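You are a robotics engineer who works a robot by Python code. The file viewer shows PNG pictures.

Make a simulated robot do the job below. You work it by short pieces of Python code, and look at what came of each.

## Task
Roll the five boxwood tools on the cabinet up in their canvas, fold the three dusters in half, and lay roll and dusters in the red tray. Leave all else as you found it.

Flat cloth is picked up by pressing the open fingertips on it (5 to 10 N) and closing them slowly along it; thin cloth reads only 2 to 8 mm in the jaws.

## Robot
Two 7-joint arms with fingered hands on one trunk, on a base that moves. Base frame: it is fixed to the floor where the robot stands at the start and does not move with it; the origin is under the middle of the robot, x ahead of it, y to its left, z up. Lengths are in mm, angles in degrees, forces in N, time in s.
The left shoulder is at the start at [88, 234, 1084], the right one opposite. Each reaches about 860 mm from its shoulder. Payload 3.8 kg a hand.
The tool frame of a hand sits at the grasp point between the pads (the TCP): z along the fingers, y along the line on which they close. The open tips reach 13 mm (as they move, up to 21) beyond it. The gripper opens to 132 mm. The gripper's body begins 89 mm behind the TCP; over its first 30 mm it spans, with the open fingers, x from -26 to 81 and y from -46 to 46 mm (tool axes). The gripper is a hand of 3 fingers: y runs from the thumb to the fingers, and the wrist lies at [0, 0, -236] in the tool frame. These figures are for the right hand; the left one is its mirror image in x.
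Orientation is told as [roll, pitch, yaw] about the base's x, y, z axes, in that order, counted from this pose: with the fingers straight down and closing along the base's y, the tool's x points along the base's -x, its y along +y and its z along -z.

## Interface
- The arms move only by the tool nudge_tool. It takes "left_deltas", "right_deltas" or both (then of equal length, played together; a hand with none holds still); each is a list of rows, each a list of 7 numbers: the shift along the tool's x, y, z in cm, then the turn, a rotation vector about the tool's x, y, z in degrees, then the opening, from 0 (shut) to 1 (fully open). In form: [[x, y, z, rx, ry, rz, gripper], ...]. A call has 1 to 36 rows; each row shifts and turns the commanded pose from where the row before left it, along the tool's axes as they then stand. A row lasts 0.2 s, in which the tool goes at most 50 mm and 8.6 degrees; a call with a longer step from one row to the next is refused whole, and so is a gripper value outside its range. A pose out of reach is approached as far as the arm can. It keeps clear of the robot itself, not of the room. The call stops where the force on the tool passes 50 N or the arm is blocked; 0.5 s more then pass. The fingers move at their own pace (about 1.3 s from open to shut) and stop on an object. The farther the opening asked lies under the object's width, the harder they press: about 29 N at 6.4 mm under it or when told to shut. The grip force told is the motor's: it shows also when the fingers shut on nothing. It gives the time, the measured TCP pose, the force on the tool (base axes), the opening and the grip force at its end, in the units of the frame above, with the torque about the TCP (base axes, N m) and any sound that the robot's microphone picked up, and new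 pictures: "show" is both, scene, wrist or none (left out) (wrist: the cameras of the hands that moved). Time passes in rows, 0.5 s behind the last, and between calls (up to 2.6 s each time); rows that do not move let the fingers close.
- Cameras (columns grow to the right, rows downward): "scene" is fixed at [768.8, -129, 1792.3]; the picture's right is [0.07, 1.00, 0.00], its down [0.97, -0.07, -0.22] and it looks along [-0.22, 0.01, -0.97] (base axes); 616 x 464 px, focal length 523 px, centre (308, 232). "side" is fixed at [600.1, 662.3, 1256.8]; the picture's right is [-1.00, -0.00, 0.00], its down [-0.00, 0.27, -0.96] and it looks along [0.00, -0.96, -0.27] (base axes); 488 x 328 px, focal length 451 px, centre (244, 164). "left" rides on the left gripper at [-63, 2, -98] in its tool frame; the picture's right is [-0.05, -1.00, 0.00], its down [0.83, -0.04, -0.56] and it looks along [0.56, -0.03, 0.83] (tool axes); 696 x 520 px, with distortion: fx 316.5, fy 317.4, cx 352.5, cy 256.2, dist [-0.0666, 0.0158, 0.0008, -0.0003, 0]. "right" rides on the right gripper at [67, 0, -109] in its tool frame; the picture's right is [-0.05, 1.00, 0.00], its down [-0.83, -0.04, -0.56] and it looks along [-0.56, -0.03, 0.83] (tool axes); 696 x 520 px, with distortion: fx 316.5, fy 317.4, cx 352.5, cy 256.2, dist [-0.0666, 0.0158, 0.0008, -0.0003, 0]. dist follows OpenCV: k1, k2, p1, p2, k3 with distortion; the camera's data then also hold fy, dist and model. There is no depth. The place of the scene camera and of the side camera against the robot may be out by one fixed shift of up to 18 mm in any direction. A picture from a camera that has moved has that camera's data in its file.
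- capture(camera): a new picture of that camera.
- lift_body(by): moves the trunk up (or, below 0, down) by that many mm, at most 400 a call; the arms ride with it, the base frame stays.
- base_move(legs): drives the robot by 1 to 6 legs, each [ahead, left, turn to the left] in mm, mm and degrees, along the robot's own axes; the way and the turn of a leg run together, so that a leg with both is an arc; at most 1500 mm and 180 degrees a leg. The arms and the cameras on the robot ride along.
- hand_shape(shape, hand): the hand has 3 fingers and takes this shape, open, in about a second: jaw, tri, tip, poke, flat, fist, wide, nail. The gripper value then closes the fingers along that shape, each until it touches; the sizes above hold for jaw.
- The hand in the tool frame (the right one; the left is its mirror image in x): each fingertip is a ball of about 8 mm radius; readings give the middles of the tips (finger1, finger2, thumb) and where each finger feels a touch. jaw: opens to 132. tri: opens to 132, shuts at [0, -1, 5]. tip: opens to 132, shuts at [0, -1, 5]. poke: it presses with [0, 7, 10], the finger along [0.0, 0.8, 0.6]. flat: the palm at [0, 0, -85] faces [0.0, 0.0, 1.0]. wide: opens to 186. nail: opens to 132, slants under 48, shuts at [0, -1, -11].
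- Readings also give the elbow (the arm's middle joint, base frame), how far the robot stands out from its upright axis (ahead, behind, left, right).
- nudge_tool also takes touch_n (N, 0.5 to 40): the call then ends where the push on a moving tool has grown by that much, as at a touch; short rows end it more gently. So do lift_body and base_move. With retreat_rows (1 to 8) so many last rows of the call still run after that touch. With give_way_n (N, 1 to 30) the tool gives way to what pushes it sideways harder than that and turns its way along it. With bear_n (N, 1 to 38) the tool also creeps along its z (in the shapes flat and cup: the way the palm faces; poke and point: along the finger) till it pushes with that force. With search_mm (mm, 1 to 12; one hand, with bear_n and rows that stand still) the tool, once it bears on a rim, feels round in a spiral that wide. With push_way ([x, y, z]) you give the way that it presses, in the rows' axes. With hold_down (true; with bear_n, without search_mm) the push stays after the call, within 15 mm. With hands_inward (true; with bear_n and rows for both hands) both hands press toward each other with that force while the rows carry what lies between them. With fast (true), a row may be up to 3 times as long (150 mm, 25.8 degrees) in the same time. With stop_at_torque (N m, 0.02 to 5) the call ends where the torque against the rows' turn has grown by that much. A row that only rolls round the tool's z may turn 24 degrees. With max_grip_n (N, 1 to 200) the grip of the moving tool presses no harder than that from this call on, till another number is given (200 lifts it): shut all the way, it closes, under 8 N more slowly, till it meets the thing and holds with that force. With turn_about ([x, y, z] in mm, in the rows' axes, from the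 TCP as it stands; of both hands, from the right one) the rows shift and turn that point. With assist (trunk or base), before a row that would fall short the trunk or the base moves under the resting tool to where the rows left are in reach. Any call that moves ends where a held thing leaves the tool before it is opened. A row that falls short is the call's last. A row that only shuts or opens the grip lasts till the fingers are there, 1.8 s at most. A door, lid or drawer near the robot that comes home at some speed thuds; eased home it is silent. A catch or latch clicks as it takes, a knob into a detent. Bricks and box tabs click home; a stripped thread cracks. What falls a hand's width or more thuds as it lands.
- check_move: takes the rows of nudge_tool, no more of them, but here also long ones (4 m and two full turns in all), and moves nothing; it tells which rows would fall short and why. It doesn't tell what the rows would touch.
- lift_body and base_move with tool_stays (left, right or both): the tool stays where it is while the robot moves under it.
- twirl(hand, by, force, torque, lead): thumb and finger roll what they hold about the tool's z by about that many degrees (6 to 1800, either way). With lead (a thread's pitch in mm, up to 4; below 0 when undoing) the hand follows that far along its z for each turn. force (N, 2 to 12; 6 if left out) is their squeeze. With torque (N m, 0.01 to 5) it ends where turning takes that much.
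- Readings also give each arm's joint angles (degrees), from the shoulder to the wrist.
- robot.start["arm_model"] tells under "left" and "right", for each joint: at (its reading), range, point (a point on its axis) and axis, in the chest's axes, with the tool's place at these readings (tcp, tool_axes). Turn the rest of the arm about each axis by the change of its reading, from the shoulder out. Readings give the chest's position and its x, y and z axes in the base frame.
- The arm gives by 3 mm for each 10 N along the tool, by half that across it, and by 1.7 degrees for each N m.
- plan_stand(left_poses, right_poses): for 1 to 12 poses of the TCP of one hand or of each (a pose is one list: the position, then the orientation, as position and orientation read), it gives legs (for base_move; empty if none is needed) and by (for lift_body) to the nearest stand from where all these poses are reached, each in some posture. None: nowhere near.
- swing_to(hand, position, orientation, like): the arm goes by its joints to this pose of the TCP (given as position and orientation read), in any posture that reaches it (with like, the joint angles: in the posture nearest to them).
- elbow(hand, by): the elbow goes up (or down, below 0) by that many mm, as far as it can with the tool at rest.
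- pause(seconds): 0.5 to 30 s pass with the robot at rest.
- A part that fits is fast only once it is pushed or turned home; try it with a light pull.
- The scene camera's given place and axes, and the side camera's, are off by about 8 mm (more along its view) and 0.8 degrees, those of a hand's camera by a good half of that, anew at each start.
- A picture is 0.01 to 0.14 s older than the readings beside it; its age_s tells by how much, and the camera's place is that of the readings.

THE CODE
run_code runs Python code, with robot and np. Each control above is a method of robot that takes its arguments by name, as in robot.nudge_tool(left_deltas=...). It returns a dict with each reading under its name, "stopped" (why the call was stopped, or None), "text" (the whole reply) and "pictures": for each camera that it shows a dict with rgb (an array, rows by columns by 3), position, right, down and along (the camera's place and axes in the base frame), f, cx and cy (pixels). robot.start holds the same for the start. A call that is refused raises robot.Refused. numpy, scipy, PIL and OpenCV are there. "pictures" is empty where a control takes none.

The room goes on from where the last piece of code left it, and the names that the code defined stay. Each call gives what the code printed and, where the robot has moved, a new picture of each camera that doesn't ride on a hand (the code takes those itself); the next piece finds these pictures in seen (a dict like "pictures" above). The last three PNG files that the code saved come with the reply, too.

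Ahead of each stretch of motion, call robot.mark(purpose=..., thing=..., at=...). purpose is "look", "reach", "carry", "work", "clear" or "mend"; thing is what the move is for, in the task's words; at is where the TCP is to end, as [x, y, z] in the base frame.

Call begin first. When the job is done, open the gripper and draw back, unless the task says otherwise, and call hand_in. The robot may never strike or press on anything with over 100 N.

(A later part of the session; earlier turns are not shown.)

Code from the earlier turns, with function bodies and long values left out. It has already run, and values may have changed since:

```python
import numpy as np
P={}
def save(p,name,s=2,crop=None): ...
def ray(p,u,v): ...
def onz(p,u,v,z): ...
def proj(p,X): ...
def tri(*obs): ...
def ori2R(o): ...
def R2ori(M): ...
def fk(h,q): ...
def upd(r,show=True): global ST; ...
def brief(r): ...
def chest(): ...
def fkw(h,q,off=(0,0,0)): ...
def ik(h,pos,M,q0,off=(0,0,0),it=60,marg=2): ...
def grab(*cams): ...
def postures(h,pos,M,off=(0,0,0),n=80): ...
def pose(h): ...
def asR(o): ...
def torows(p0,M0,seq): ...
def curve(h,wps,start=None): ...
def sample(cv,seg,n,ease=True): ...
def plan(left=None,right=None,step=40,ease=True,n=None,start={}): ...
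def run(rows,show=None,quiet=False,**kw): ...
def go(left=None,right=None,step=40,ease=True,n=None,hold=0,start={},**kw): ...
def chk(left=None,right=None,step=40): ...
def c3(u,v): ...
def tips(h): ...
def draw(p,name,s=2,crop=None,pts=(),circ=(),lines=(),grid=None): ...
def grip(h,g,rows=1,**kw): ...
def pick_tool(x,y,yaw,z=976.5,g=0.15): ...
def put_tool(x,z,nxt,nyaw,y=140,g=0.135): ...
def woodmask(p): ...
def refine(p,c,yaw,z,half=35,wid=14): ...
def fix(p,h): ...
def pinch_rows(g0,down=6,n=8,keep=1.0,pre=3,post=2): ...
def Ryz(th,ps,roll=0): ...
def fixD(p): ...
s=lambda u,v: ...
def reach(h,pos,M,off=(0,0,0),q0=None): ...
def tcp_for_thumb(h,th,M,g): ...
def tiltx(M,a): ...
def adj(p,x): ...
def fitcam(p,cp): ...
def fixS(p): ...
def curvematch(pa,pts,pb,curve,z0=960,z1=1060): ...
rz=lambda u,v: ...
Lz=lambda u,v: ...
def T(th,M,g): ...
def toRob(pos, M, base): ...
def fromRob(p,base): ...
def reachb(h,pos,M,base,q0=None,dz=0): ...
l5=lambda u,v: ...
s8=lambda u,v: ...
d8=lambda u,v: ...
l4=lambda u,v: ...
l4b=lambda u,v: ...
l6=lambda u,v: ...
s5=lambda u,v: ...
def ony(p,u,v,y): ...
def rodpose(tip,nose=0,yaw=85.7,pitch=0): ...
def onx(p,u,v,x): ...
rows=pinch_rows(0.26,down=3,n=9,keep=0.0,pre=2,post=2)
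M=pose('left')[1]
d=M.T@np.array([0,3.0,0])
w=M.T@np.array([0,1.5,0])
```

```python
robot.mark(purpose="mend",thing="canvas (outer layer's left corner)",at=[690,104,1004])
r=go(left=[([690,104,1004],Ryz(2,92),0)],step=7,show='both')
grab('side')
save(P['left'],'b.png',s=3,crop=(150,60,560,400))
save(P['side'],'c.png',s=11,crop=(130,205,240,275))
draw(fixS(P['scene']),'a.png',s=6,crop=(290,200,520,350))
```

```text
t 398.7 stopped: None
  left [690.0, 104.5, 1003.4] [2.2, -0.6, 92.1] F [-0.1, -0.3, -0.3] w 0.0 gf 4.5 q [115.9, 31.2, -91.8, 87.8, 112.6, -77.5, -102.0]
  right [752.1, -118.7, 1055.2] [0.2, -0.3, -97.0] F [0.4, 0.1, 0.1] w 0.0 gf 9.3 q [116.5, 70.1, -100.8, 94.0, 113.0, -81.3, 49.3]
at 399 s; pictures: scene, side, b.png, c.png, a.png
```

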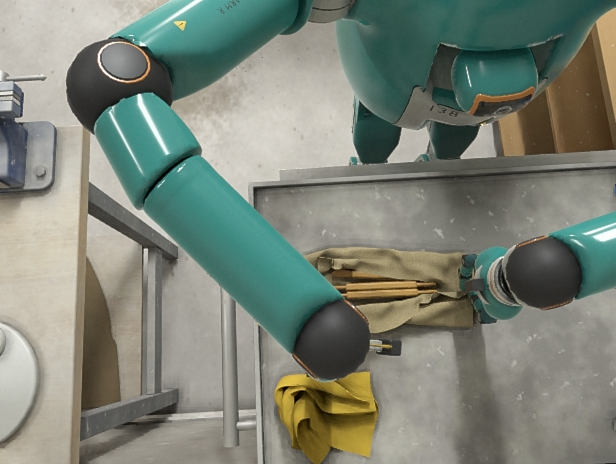

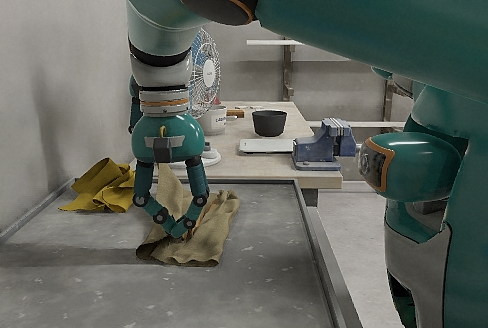

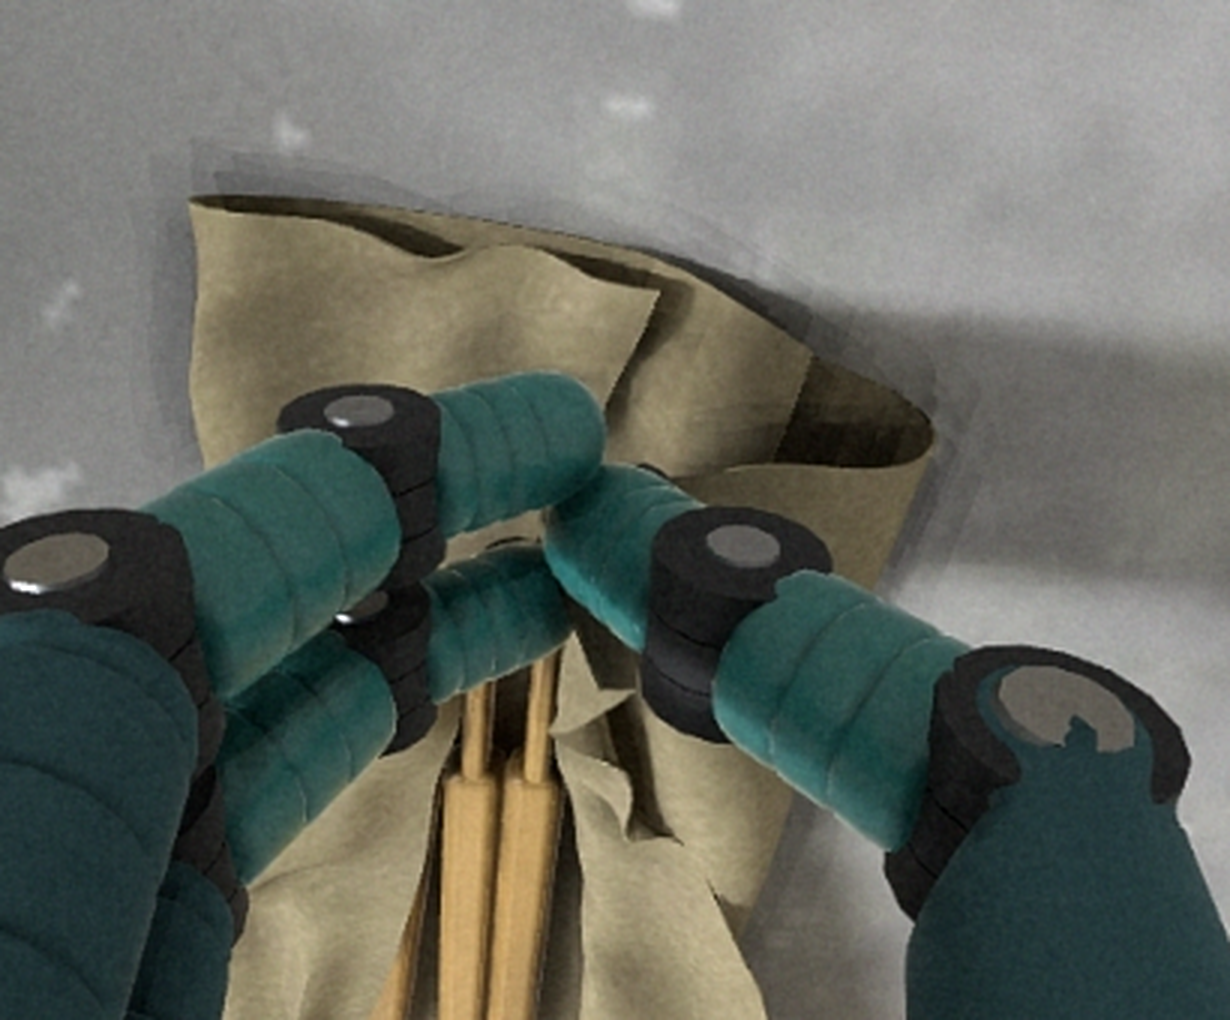

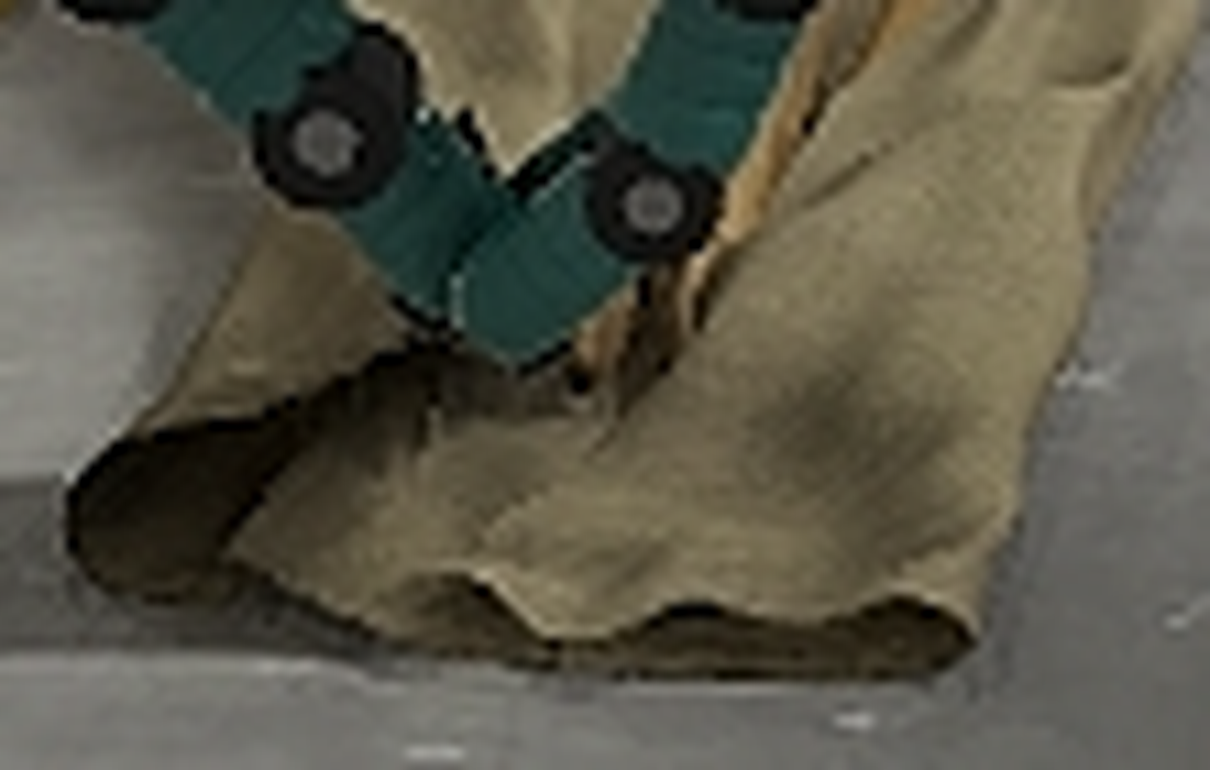

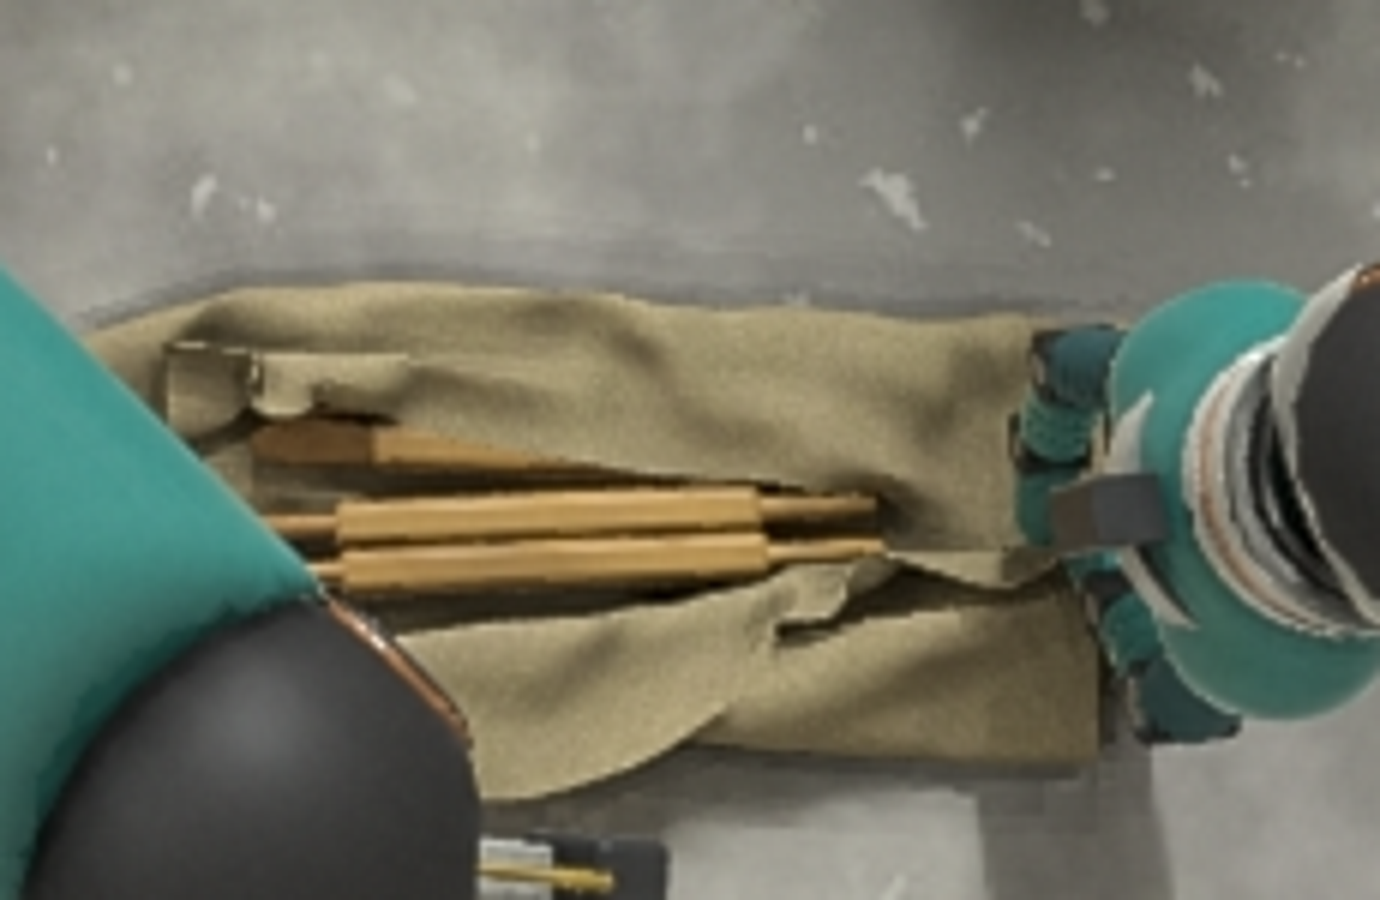

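```python
robot.mark(purpose="mend",thing="canvas (outer layer)",at=[730,116,1065])
r=go(left=[([712,110,1030],Ryz(0,92),0),([730,116,1065],Ryz(0,92),0)],right=[([745,-126,1060],Ryz(0,-96),0),([730,-133,1068],Ryz(0,-95),0)],step=12,show='both')
grab('side')
draw(fix(P['left'],'left'),'b.png',s=1.8,grid=(968,range(550,851,25),range(-200,251,25)))
draw(fix(P['right'],'right'),'c.png',s=1.8,grid=(968,range(550,851,25),range(-200,251,25)))
draw(fixS(P['scene']),'a.png',s=6,crop=(290,200,520,350),grid=(968,range(550,851,50),range(-200,251,50)))
```

```text
t 401.0 stopped: None
  left [729.7, 115.7, 1065.6] [0.0, 0.1, 92.0] F [0.1, -0.2, -0.2] w 0.0 gf 4.5 q [119.7, 32.9, -89.3, 79.5, 115.0, -83.8, -109.5]
  right [729.9, -133.6, 1067.5] [-0.1, 0.2, -94.9] F [0.2, 0.1, -0.1] w 0.0 gf 9.8 q [117.8, 75.2, -99.8, 98.7, 113.4, -83.1, 47.6]
at 401 s; pictures: scene, side, b.png, c.png, a.png
```

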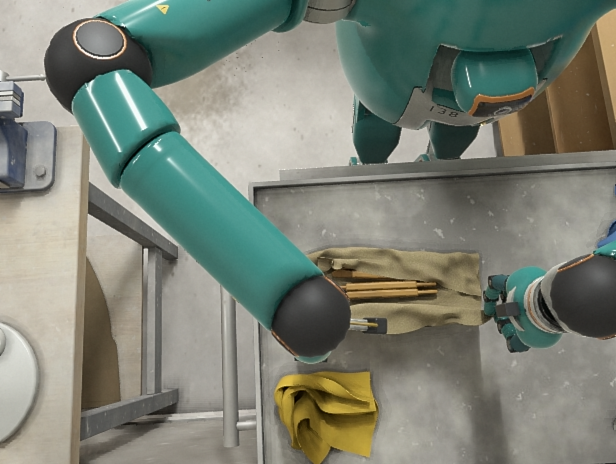

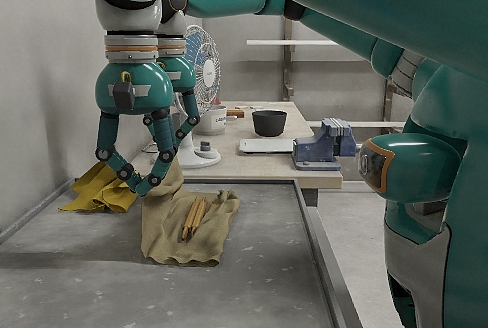

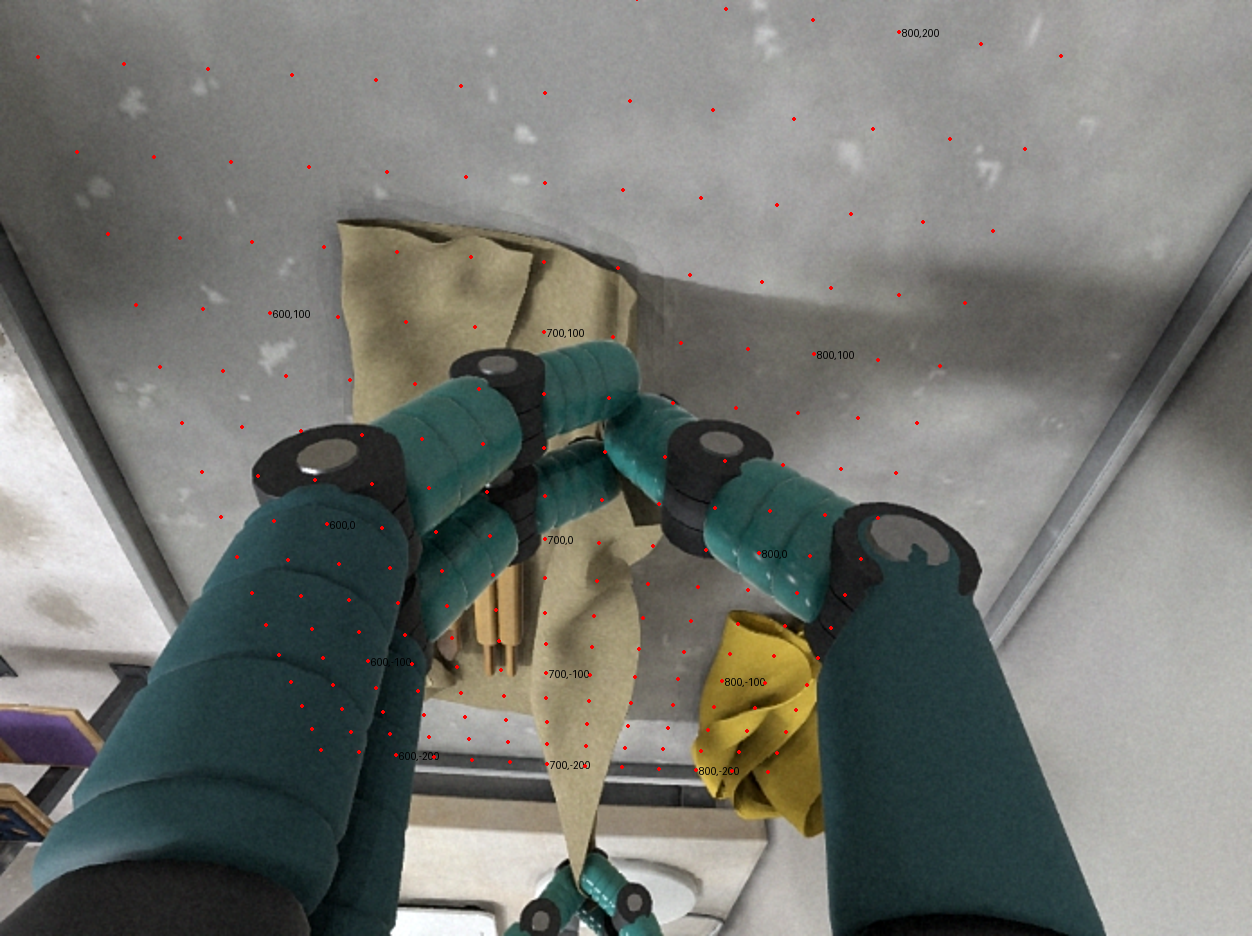

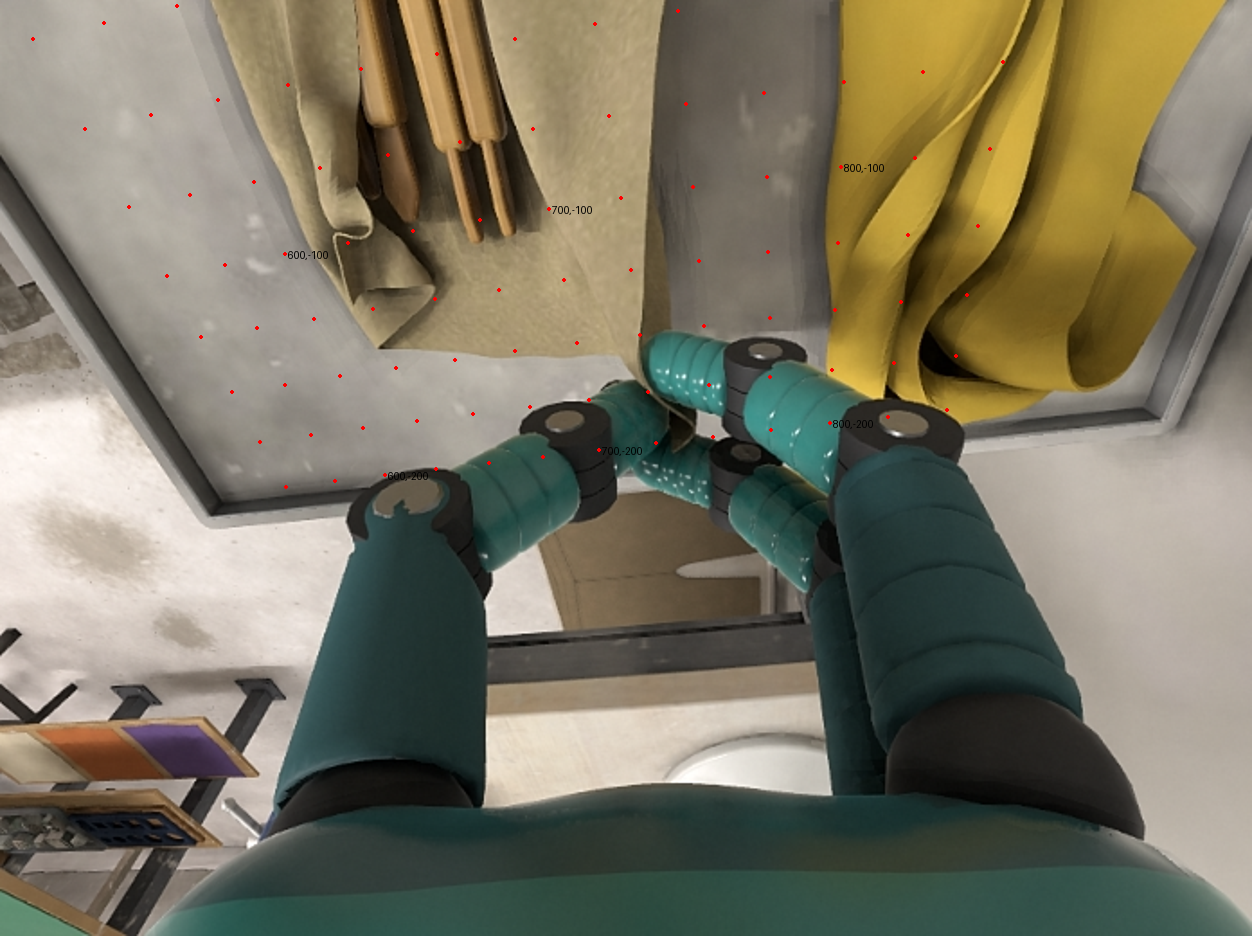

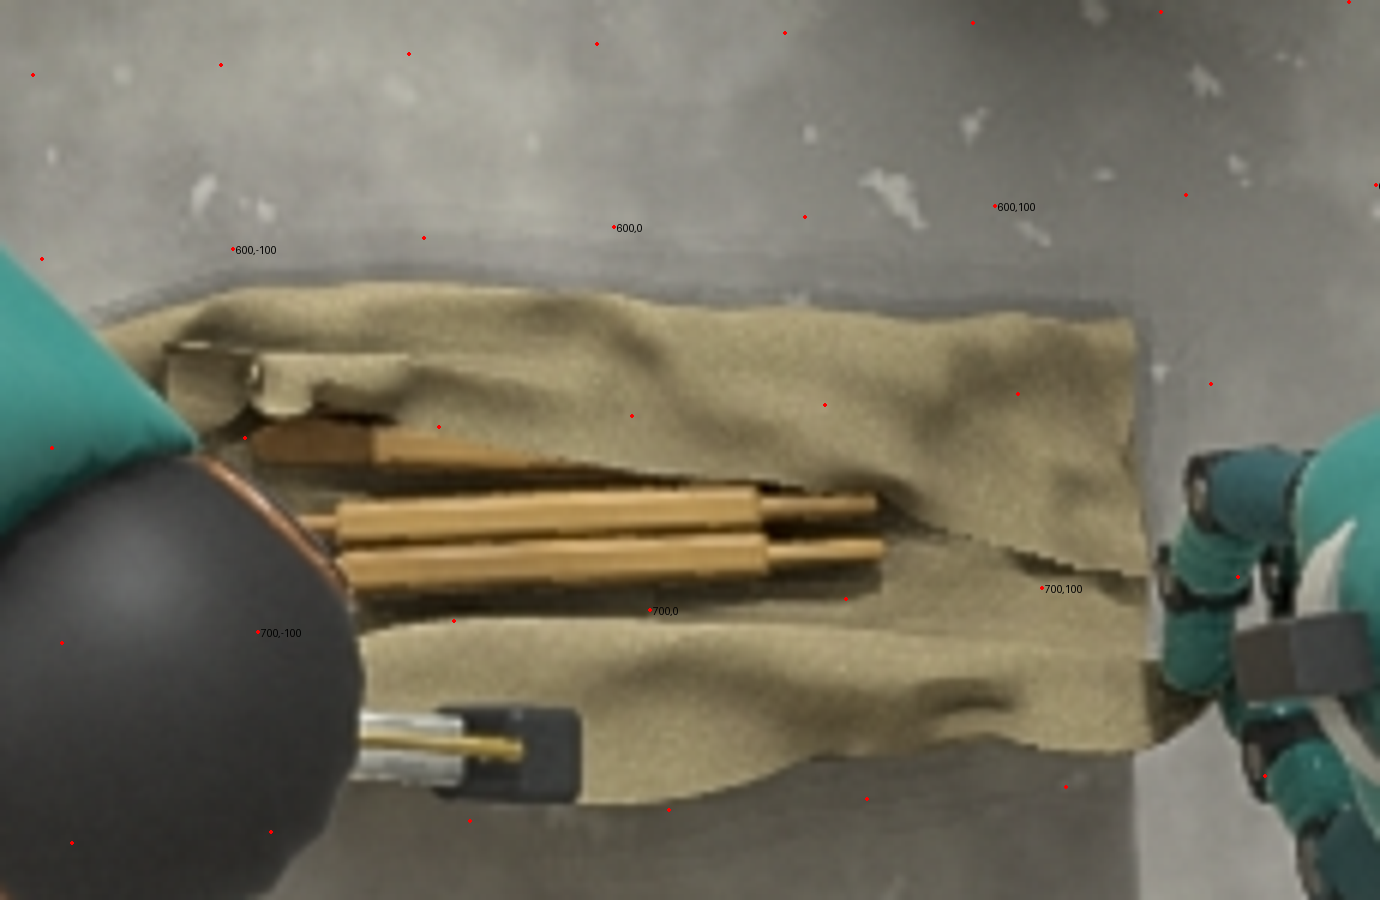

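```python
robot.mark(purpose="work",thing="canvas (close the outer layer over the tools)",at=[620,121,1068])
Lw=[([700,119,1086],Ryz(0,92),0),([660,121,1086],Ryz(0,91),0),([622,122,1068],Ryz(0,90),0)]
Rw=[([700,-137,1089],Ryz(0,-94),0),([660,-139,1089],Ryz(0,-92),0),([622,-139,1071],Ryz(0,-90),0)]
chk(Lw,Rw)
r=go(left=Lw,right=Rw,step=14,show='both')
grab('side')
draw(fix(P['left'],'left'),'b.png',s=1.8,grid=(968,range(550,851,25),range(-200,251,25)))
draw(fix(P['right'],'right'),'c.png',s=1.8,grid=(968,range(550,851,25),range(-200,251,25)))
draw(fixD(P['side']),'a.png',s=6,crop=(130,160,300,290))
```

```text
every row is in reach
left fingertips at the last pose, as now bent (base frame): [[617.0, 134.0, 1063.0], [615.0, 110.0, 1063.0], [627.0, 122.0, 1065.0]]
right fingertips at the last pose, as now bent (base frame): [[628.0, -126.0, 1067.0], [624.0, -150.0, 1068.0], [617.0, -138.0, 1069.0]]
t 403.8 stopped: None
  left [621.6, 122.4, 1067.4] [-0.3, 0.1, 89.9] F [0.2, -0.3, 0.0] w 0.0 gf 4.7 q [123.9, 39.9, -88.1, 105.3, 116.3, -77.7, -93.3]
  right [622.2, -137.7, 1071.2] [-0.1, -0.3, -90.3] F [0.3, 0.0, 0.1] w 0.0 gf 10.5 q [122.4, 89.3, -99.6, 123.1, 113.1, -83.5, 54.0]
at 404 s; pictures: scene, side, b.png, c.png, a.png
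```

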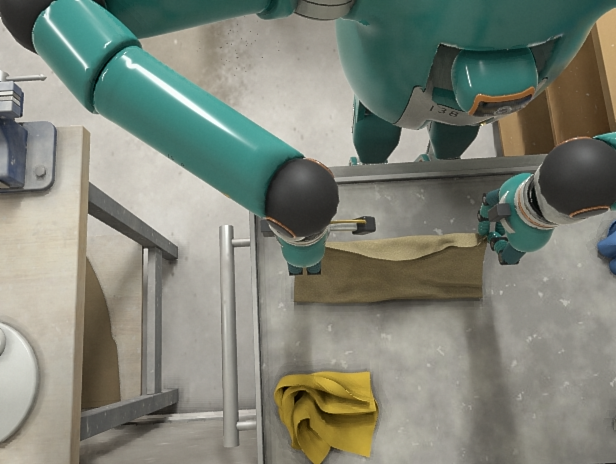

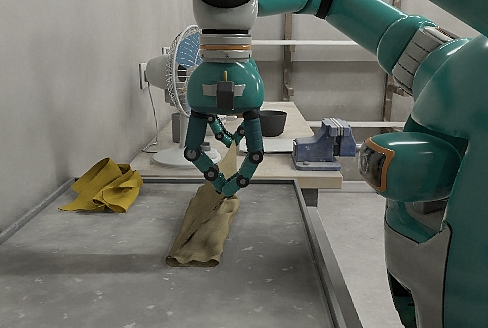

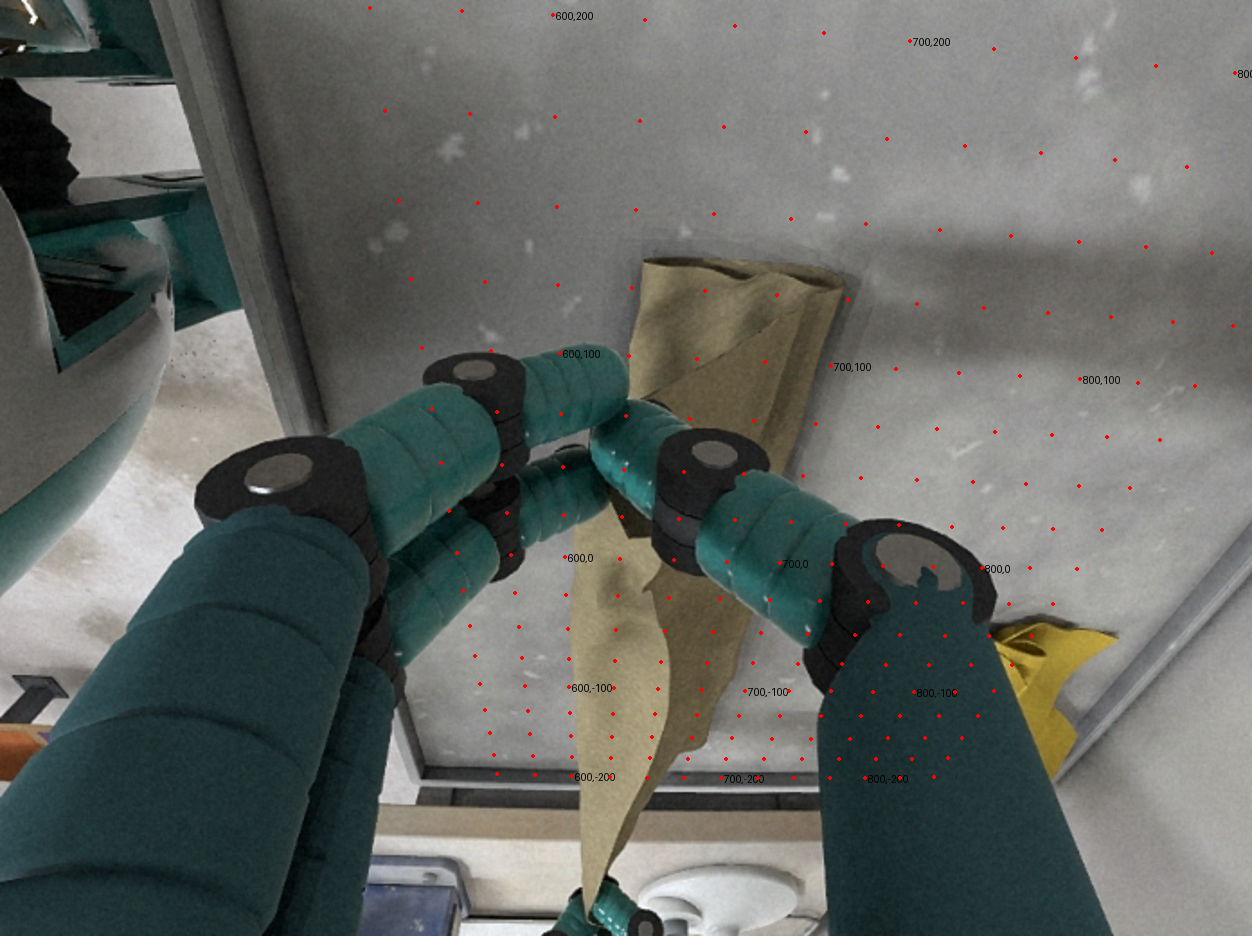

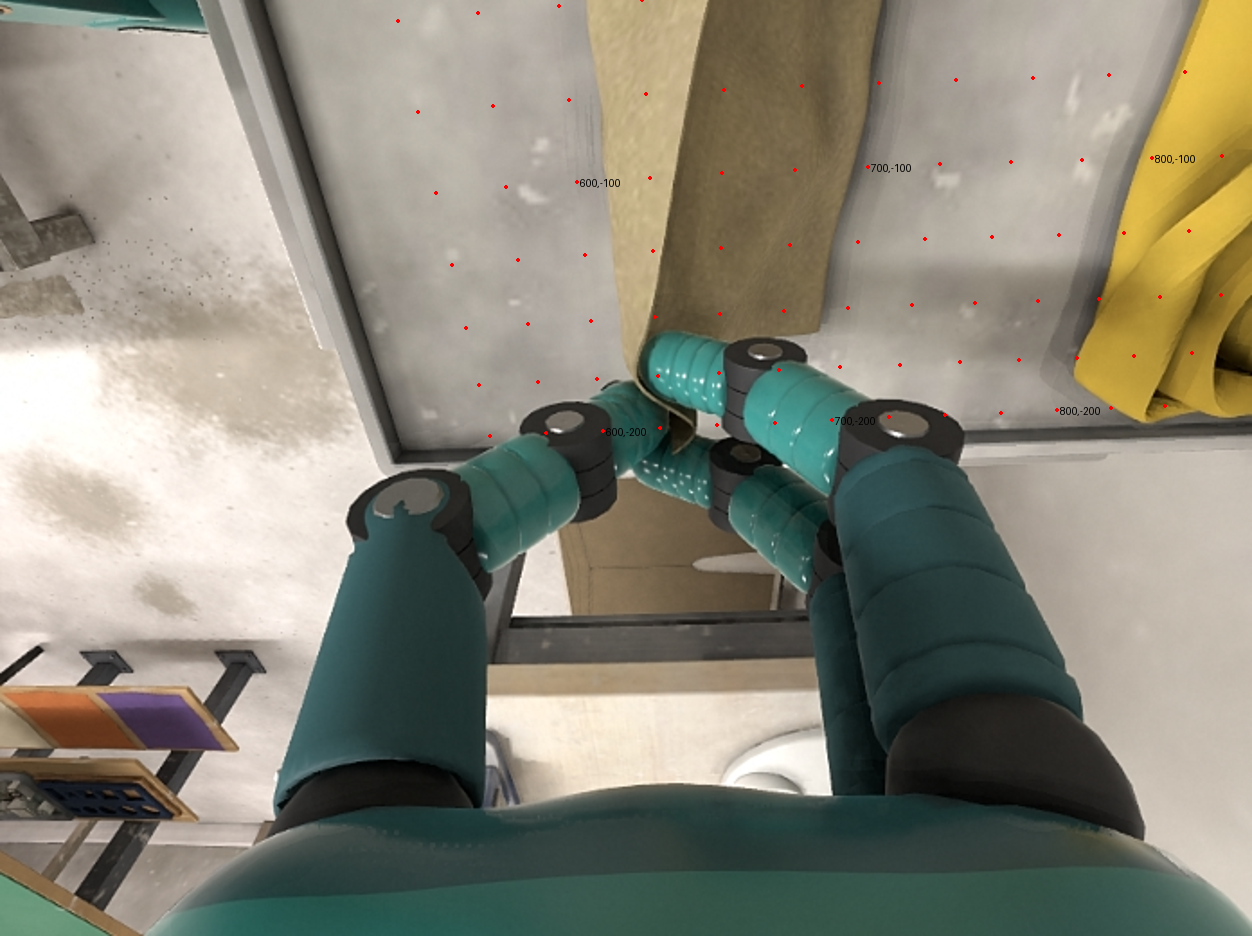

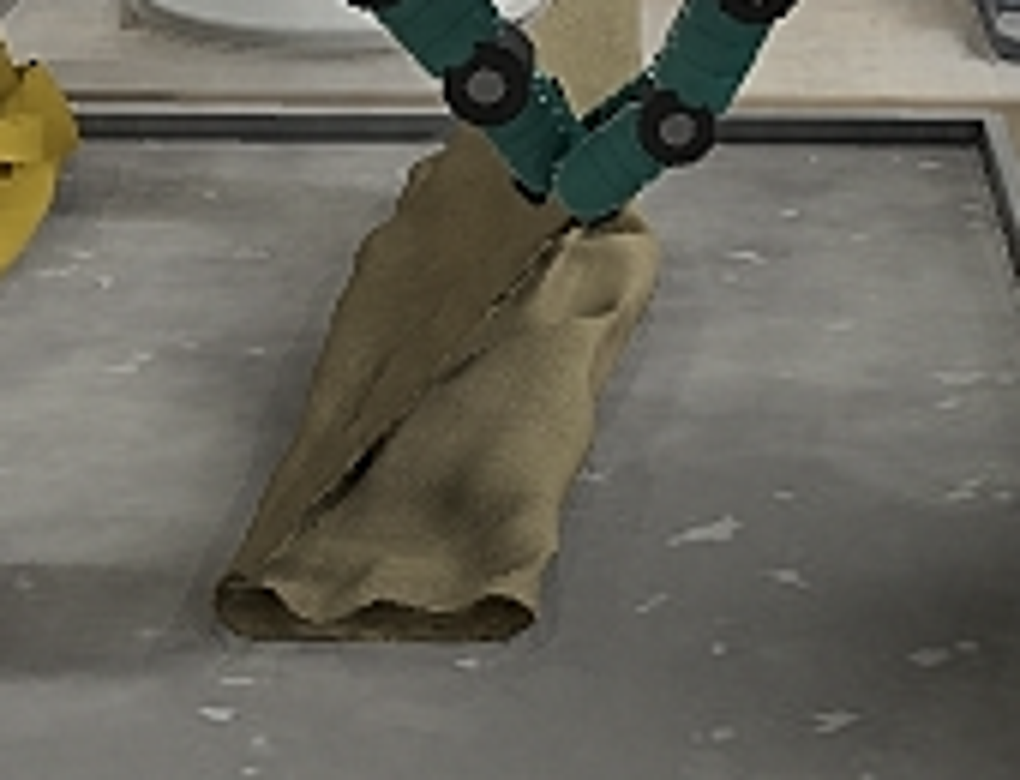

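```python
robot.mark(purpose="work",thing="canvas (close the outer layer over the tools)",at=[560,126,980])
Lw=[([592,124,1042],Ryz(0,90),0),([570,125,1008],Ryz(0,90),0),([560,126,982],Ryz(0,90),0)]
Rw=[([590,-141,1046],Ryz(0,-90),0),([566,-142,1012],Ryz(0,-90),0),([555,-143,985],Ryz(0,-90),0)]
chk(Lw,Rw)
r=go(left=Lw,right=Rw,step=14,show='both')
grab('side')
draw(fix(P['left'],'left'),'b.png',s=1.8,grid=(968,range(525,851,25),range(-200,251,25)))
draw(fixS(P['scene']),'c.png',s=5,crop=(260,170,520,330),grid=(968,range(500,851,50),range(-200,251,50)))
draw(fixD(P['side']),'a.png',s=6,crop=(150,160,320,290))
```

```text
every row is in reach
left fingertips at the last pose, as now bent (base frame): [[555.0, 138.0, 978.0], [553.0, 114.0, 978.0], [565.0, 126.0, 980.0]]
right fingertips at the last pose, as now bent (base frame): [[561.0, -132.0, 981.0], [557.0, -156.0, 982.0], [550.0, -144.0, 983.0]]
t 406.8 stopped: None
  left [560.1, 125.4, 981.8] [0.2, 0.1, 89.8] F [0.1, -0.2, -0.1] w 0.0 gf 4.9 q [119.3, 36.5, -93.1, 119.4, 105.8, -67.1, -78.2]
  right [555.4, -143.6, 984.9] [0.4, 0.1, -89.8] F [0.5, 0.2, 0.1] w 0.0 gf 9.7 q [112.6, 96.3, -103.5, 140.7, 99.4, -72.8, 62.3]
at 407 s; pictures: scene, side, b.png, c.png, a.png
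```

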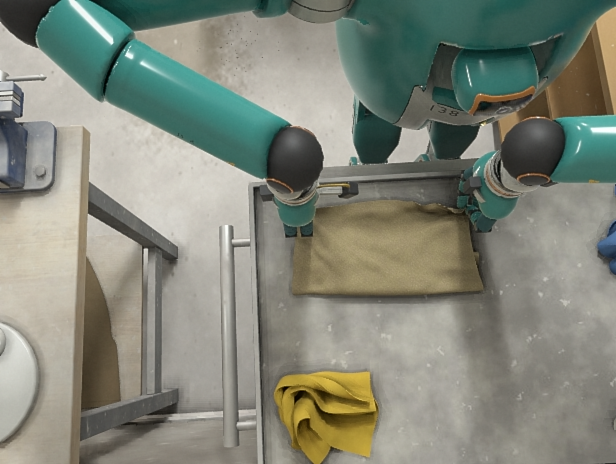

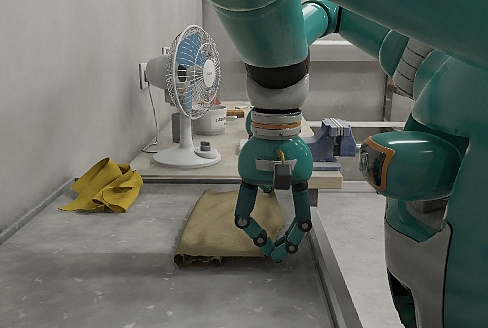

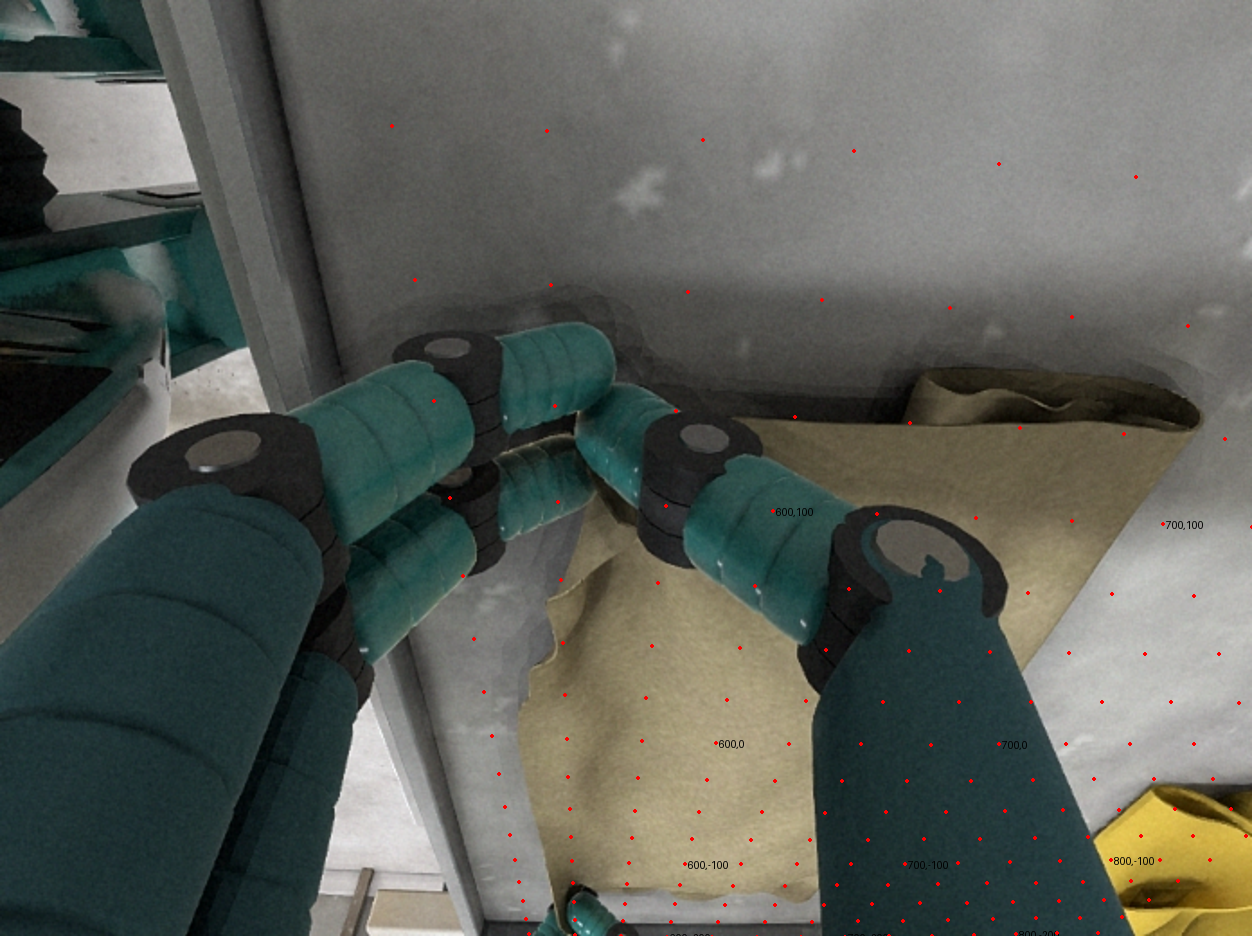

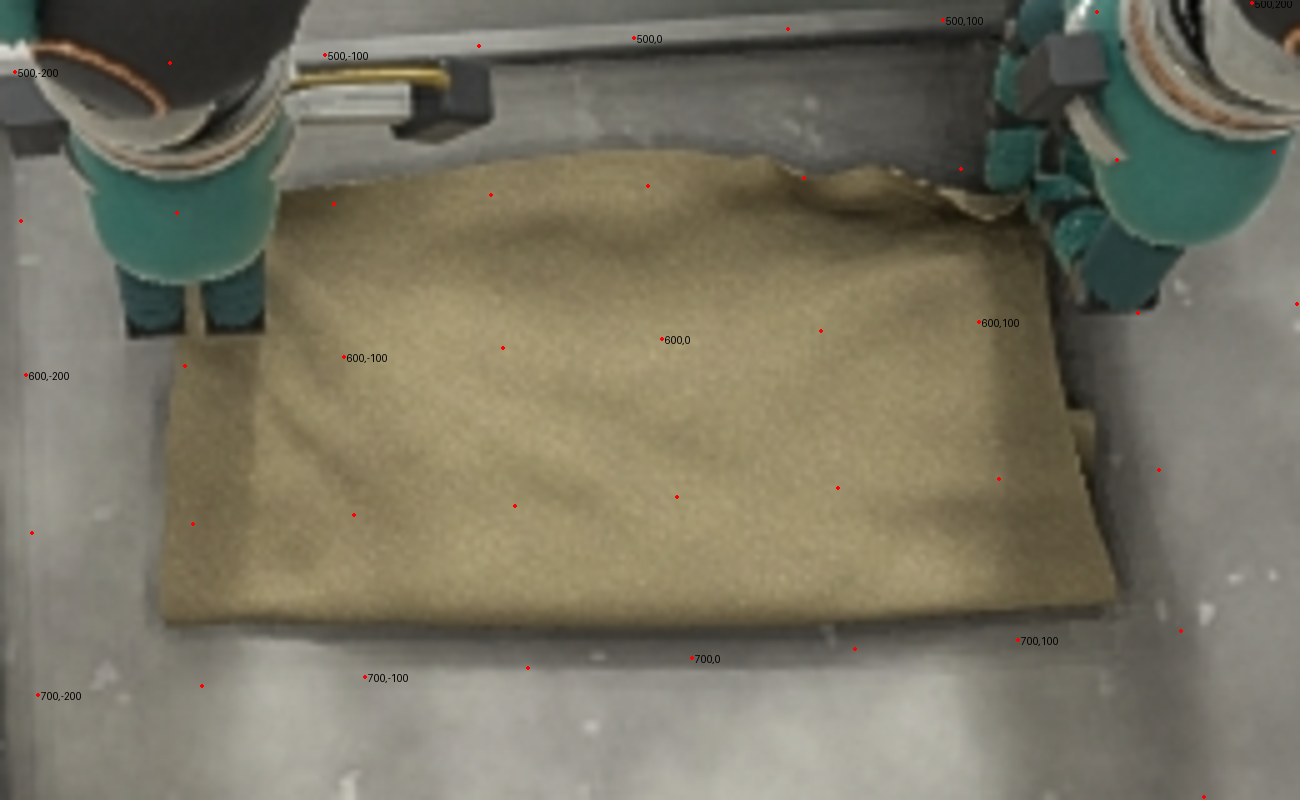

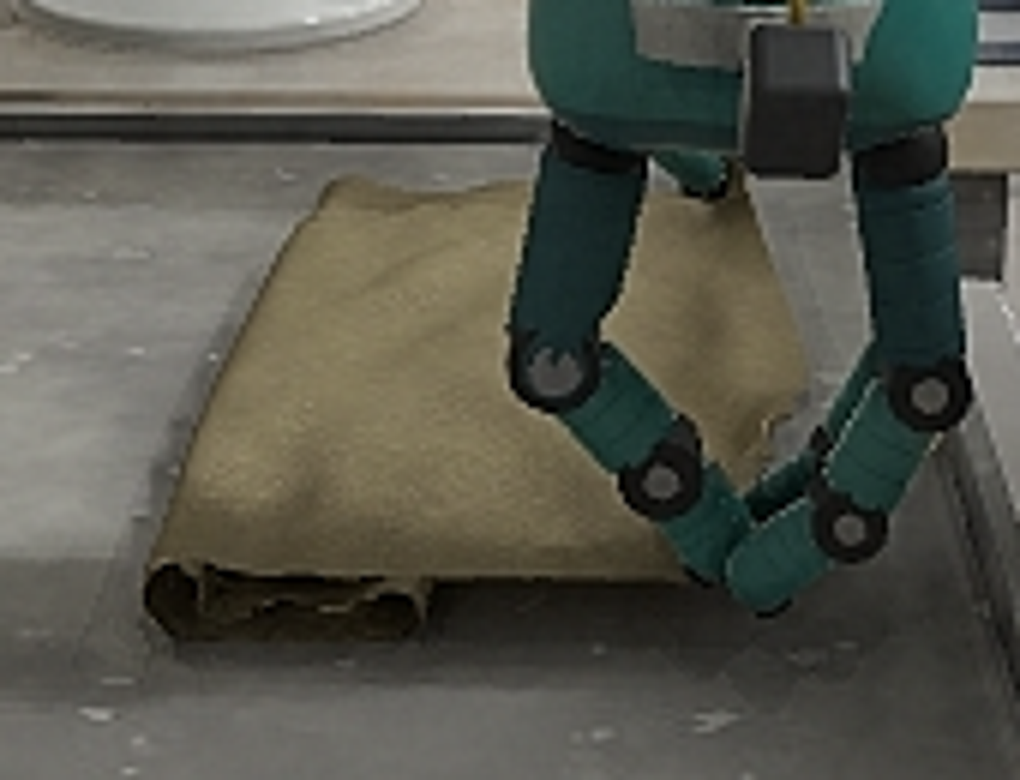

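```python
robot.mark(purpose="clear",thing="canvas",at=[556,140,1000])
ML,MR=Ryz(0,90),Ryz(0,-90)
r=go(left=[([559,126,978],ML,0.12),([556,134,980],ML,0.22),([558,142,1000],ML,0.25)],right=[([554,-144,981],MR,0.12),([552,-152,984],MR,0.22),([556,-160,1005],MR,0.25)],n=6,quiet=True)
robot.mark(purpose="reach",thing="roll (its two empty ends)",at=[657,102,1020])
r=go(left=[([600,125,1025],ML,0.45),([657,102,1020],ML,0.6)],right=[([600,-150,1028],MR,0.45),([655,-136,1022],MR,0.6)],step=30,show='both')
grab('side')
draw(fix(P['left'],'left'),'b.png',s=1.8,grid=(968,range(525,851,25),range(-200,251,25)))
draw(fix(P['right'],'right'),'c.png',s=1.8,grid=(968,range(525,851,25),range(-200,251,25)))
draw(fixD(P['side']),'a.png',s=6,crop=(150,160,320,290))
```

```text
t 410.1 stopped: None
  left [656.6, 102.0, 1019.7] [0.2, -0.5, 89.8] F [0.0, -0.3, 0.0] w 79.6 gf 0.0 q [119.7, 33.2, -91.8, 96.4, 112.8, -75.4, -97.3]
  right [656.0, -136.0, 1021.7] [-0.2, -0.1, -90.1] F [0.2, 0.0, 0.0] w 77.5 gf 0.0 q [116.9, 83.9, -103.3, 118.4, 108.3, -76.4, 52.3]
at 410 s; pictures: scene, side, b.png, c.png, a.png
```

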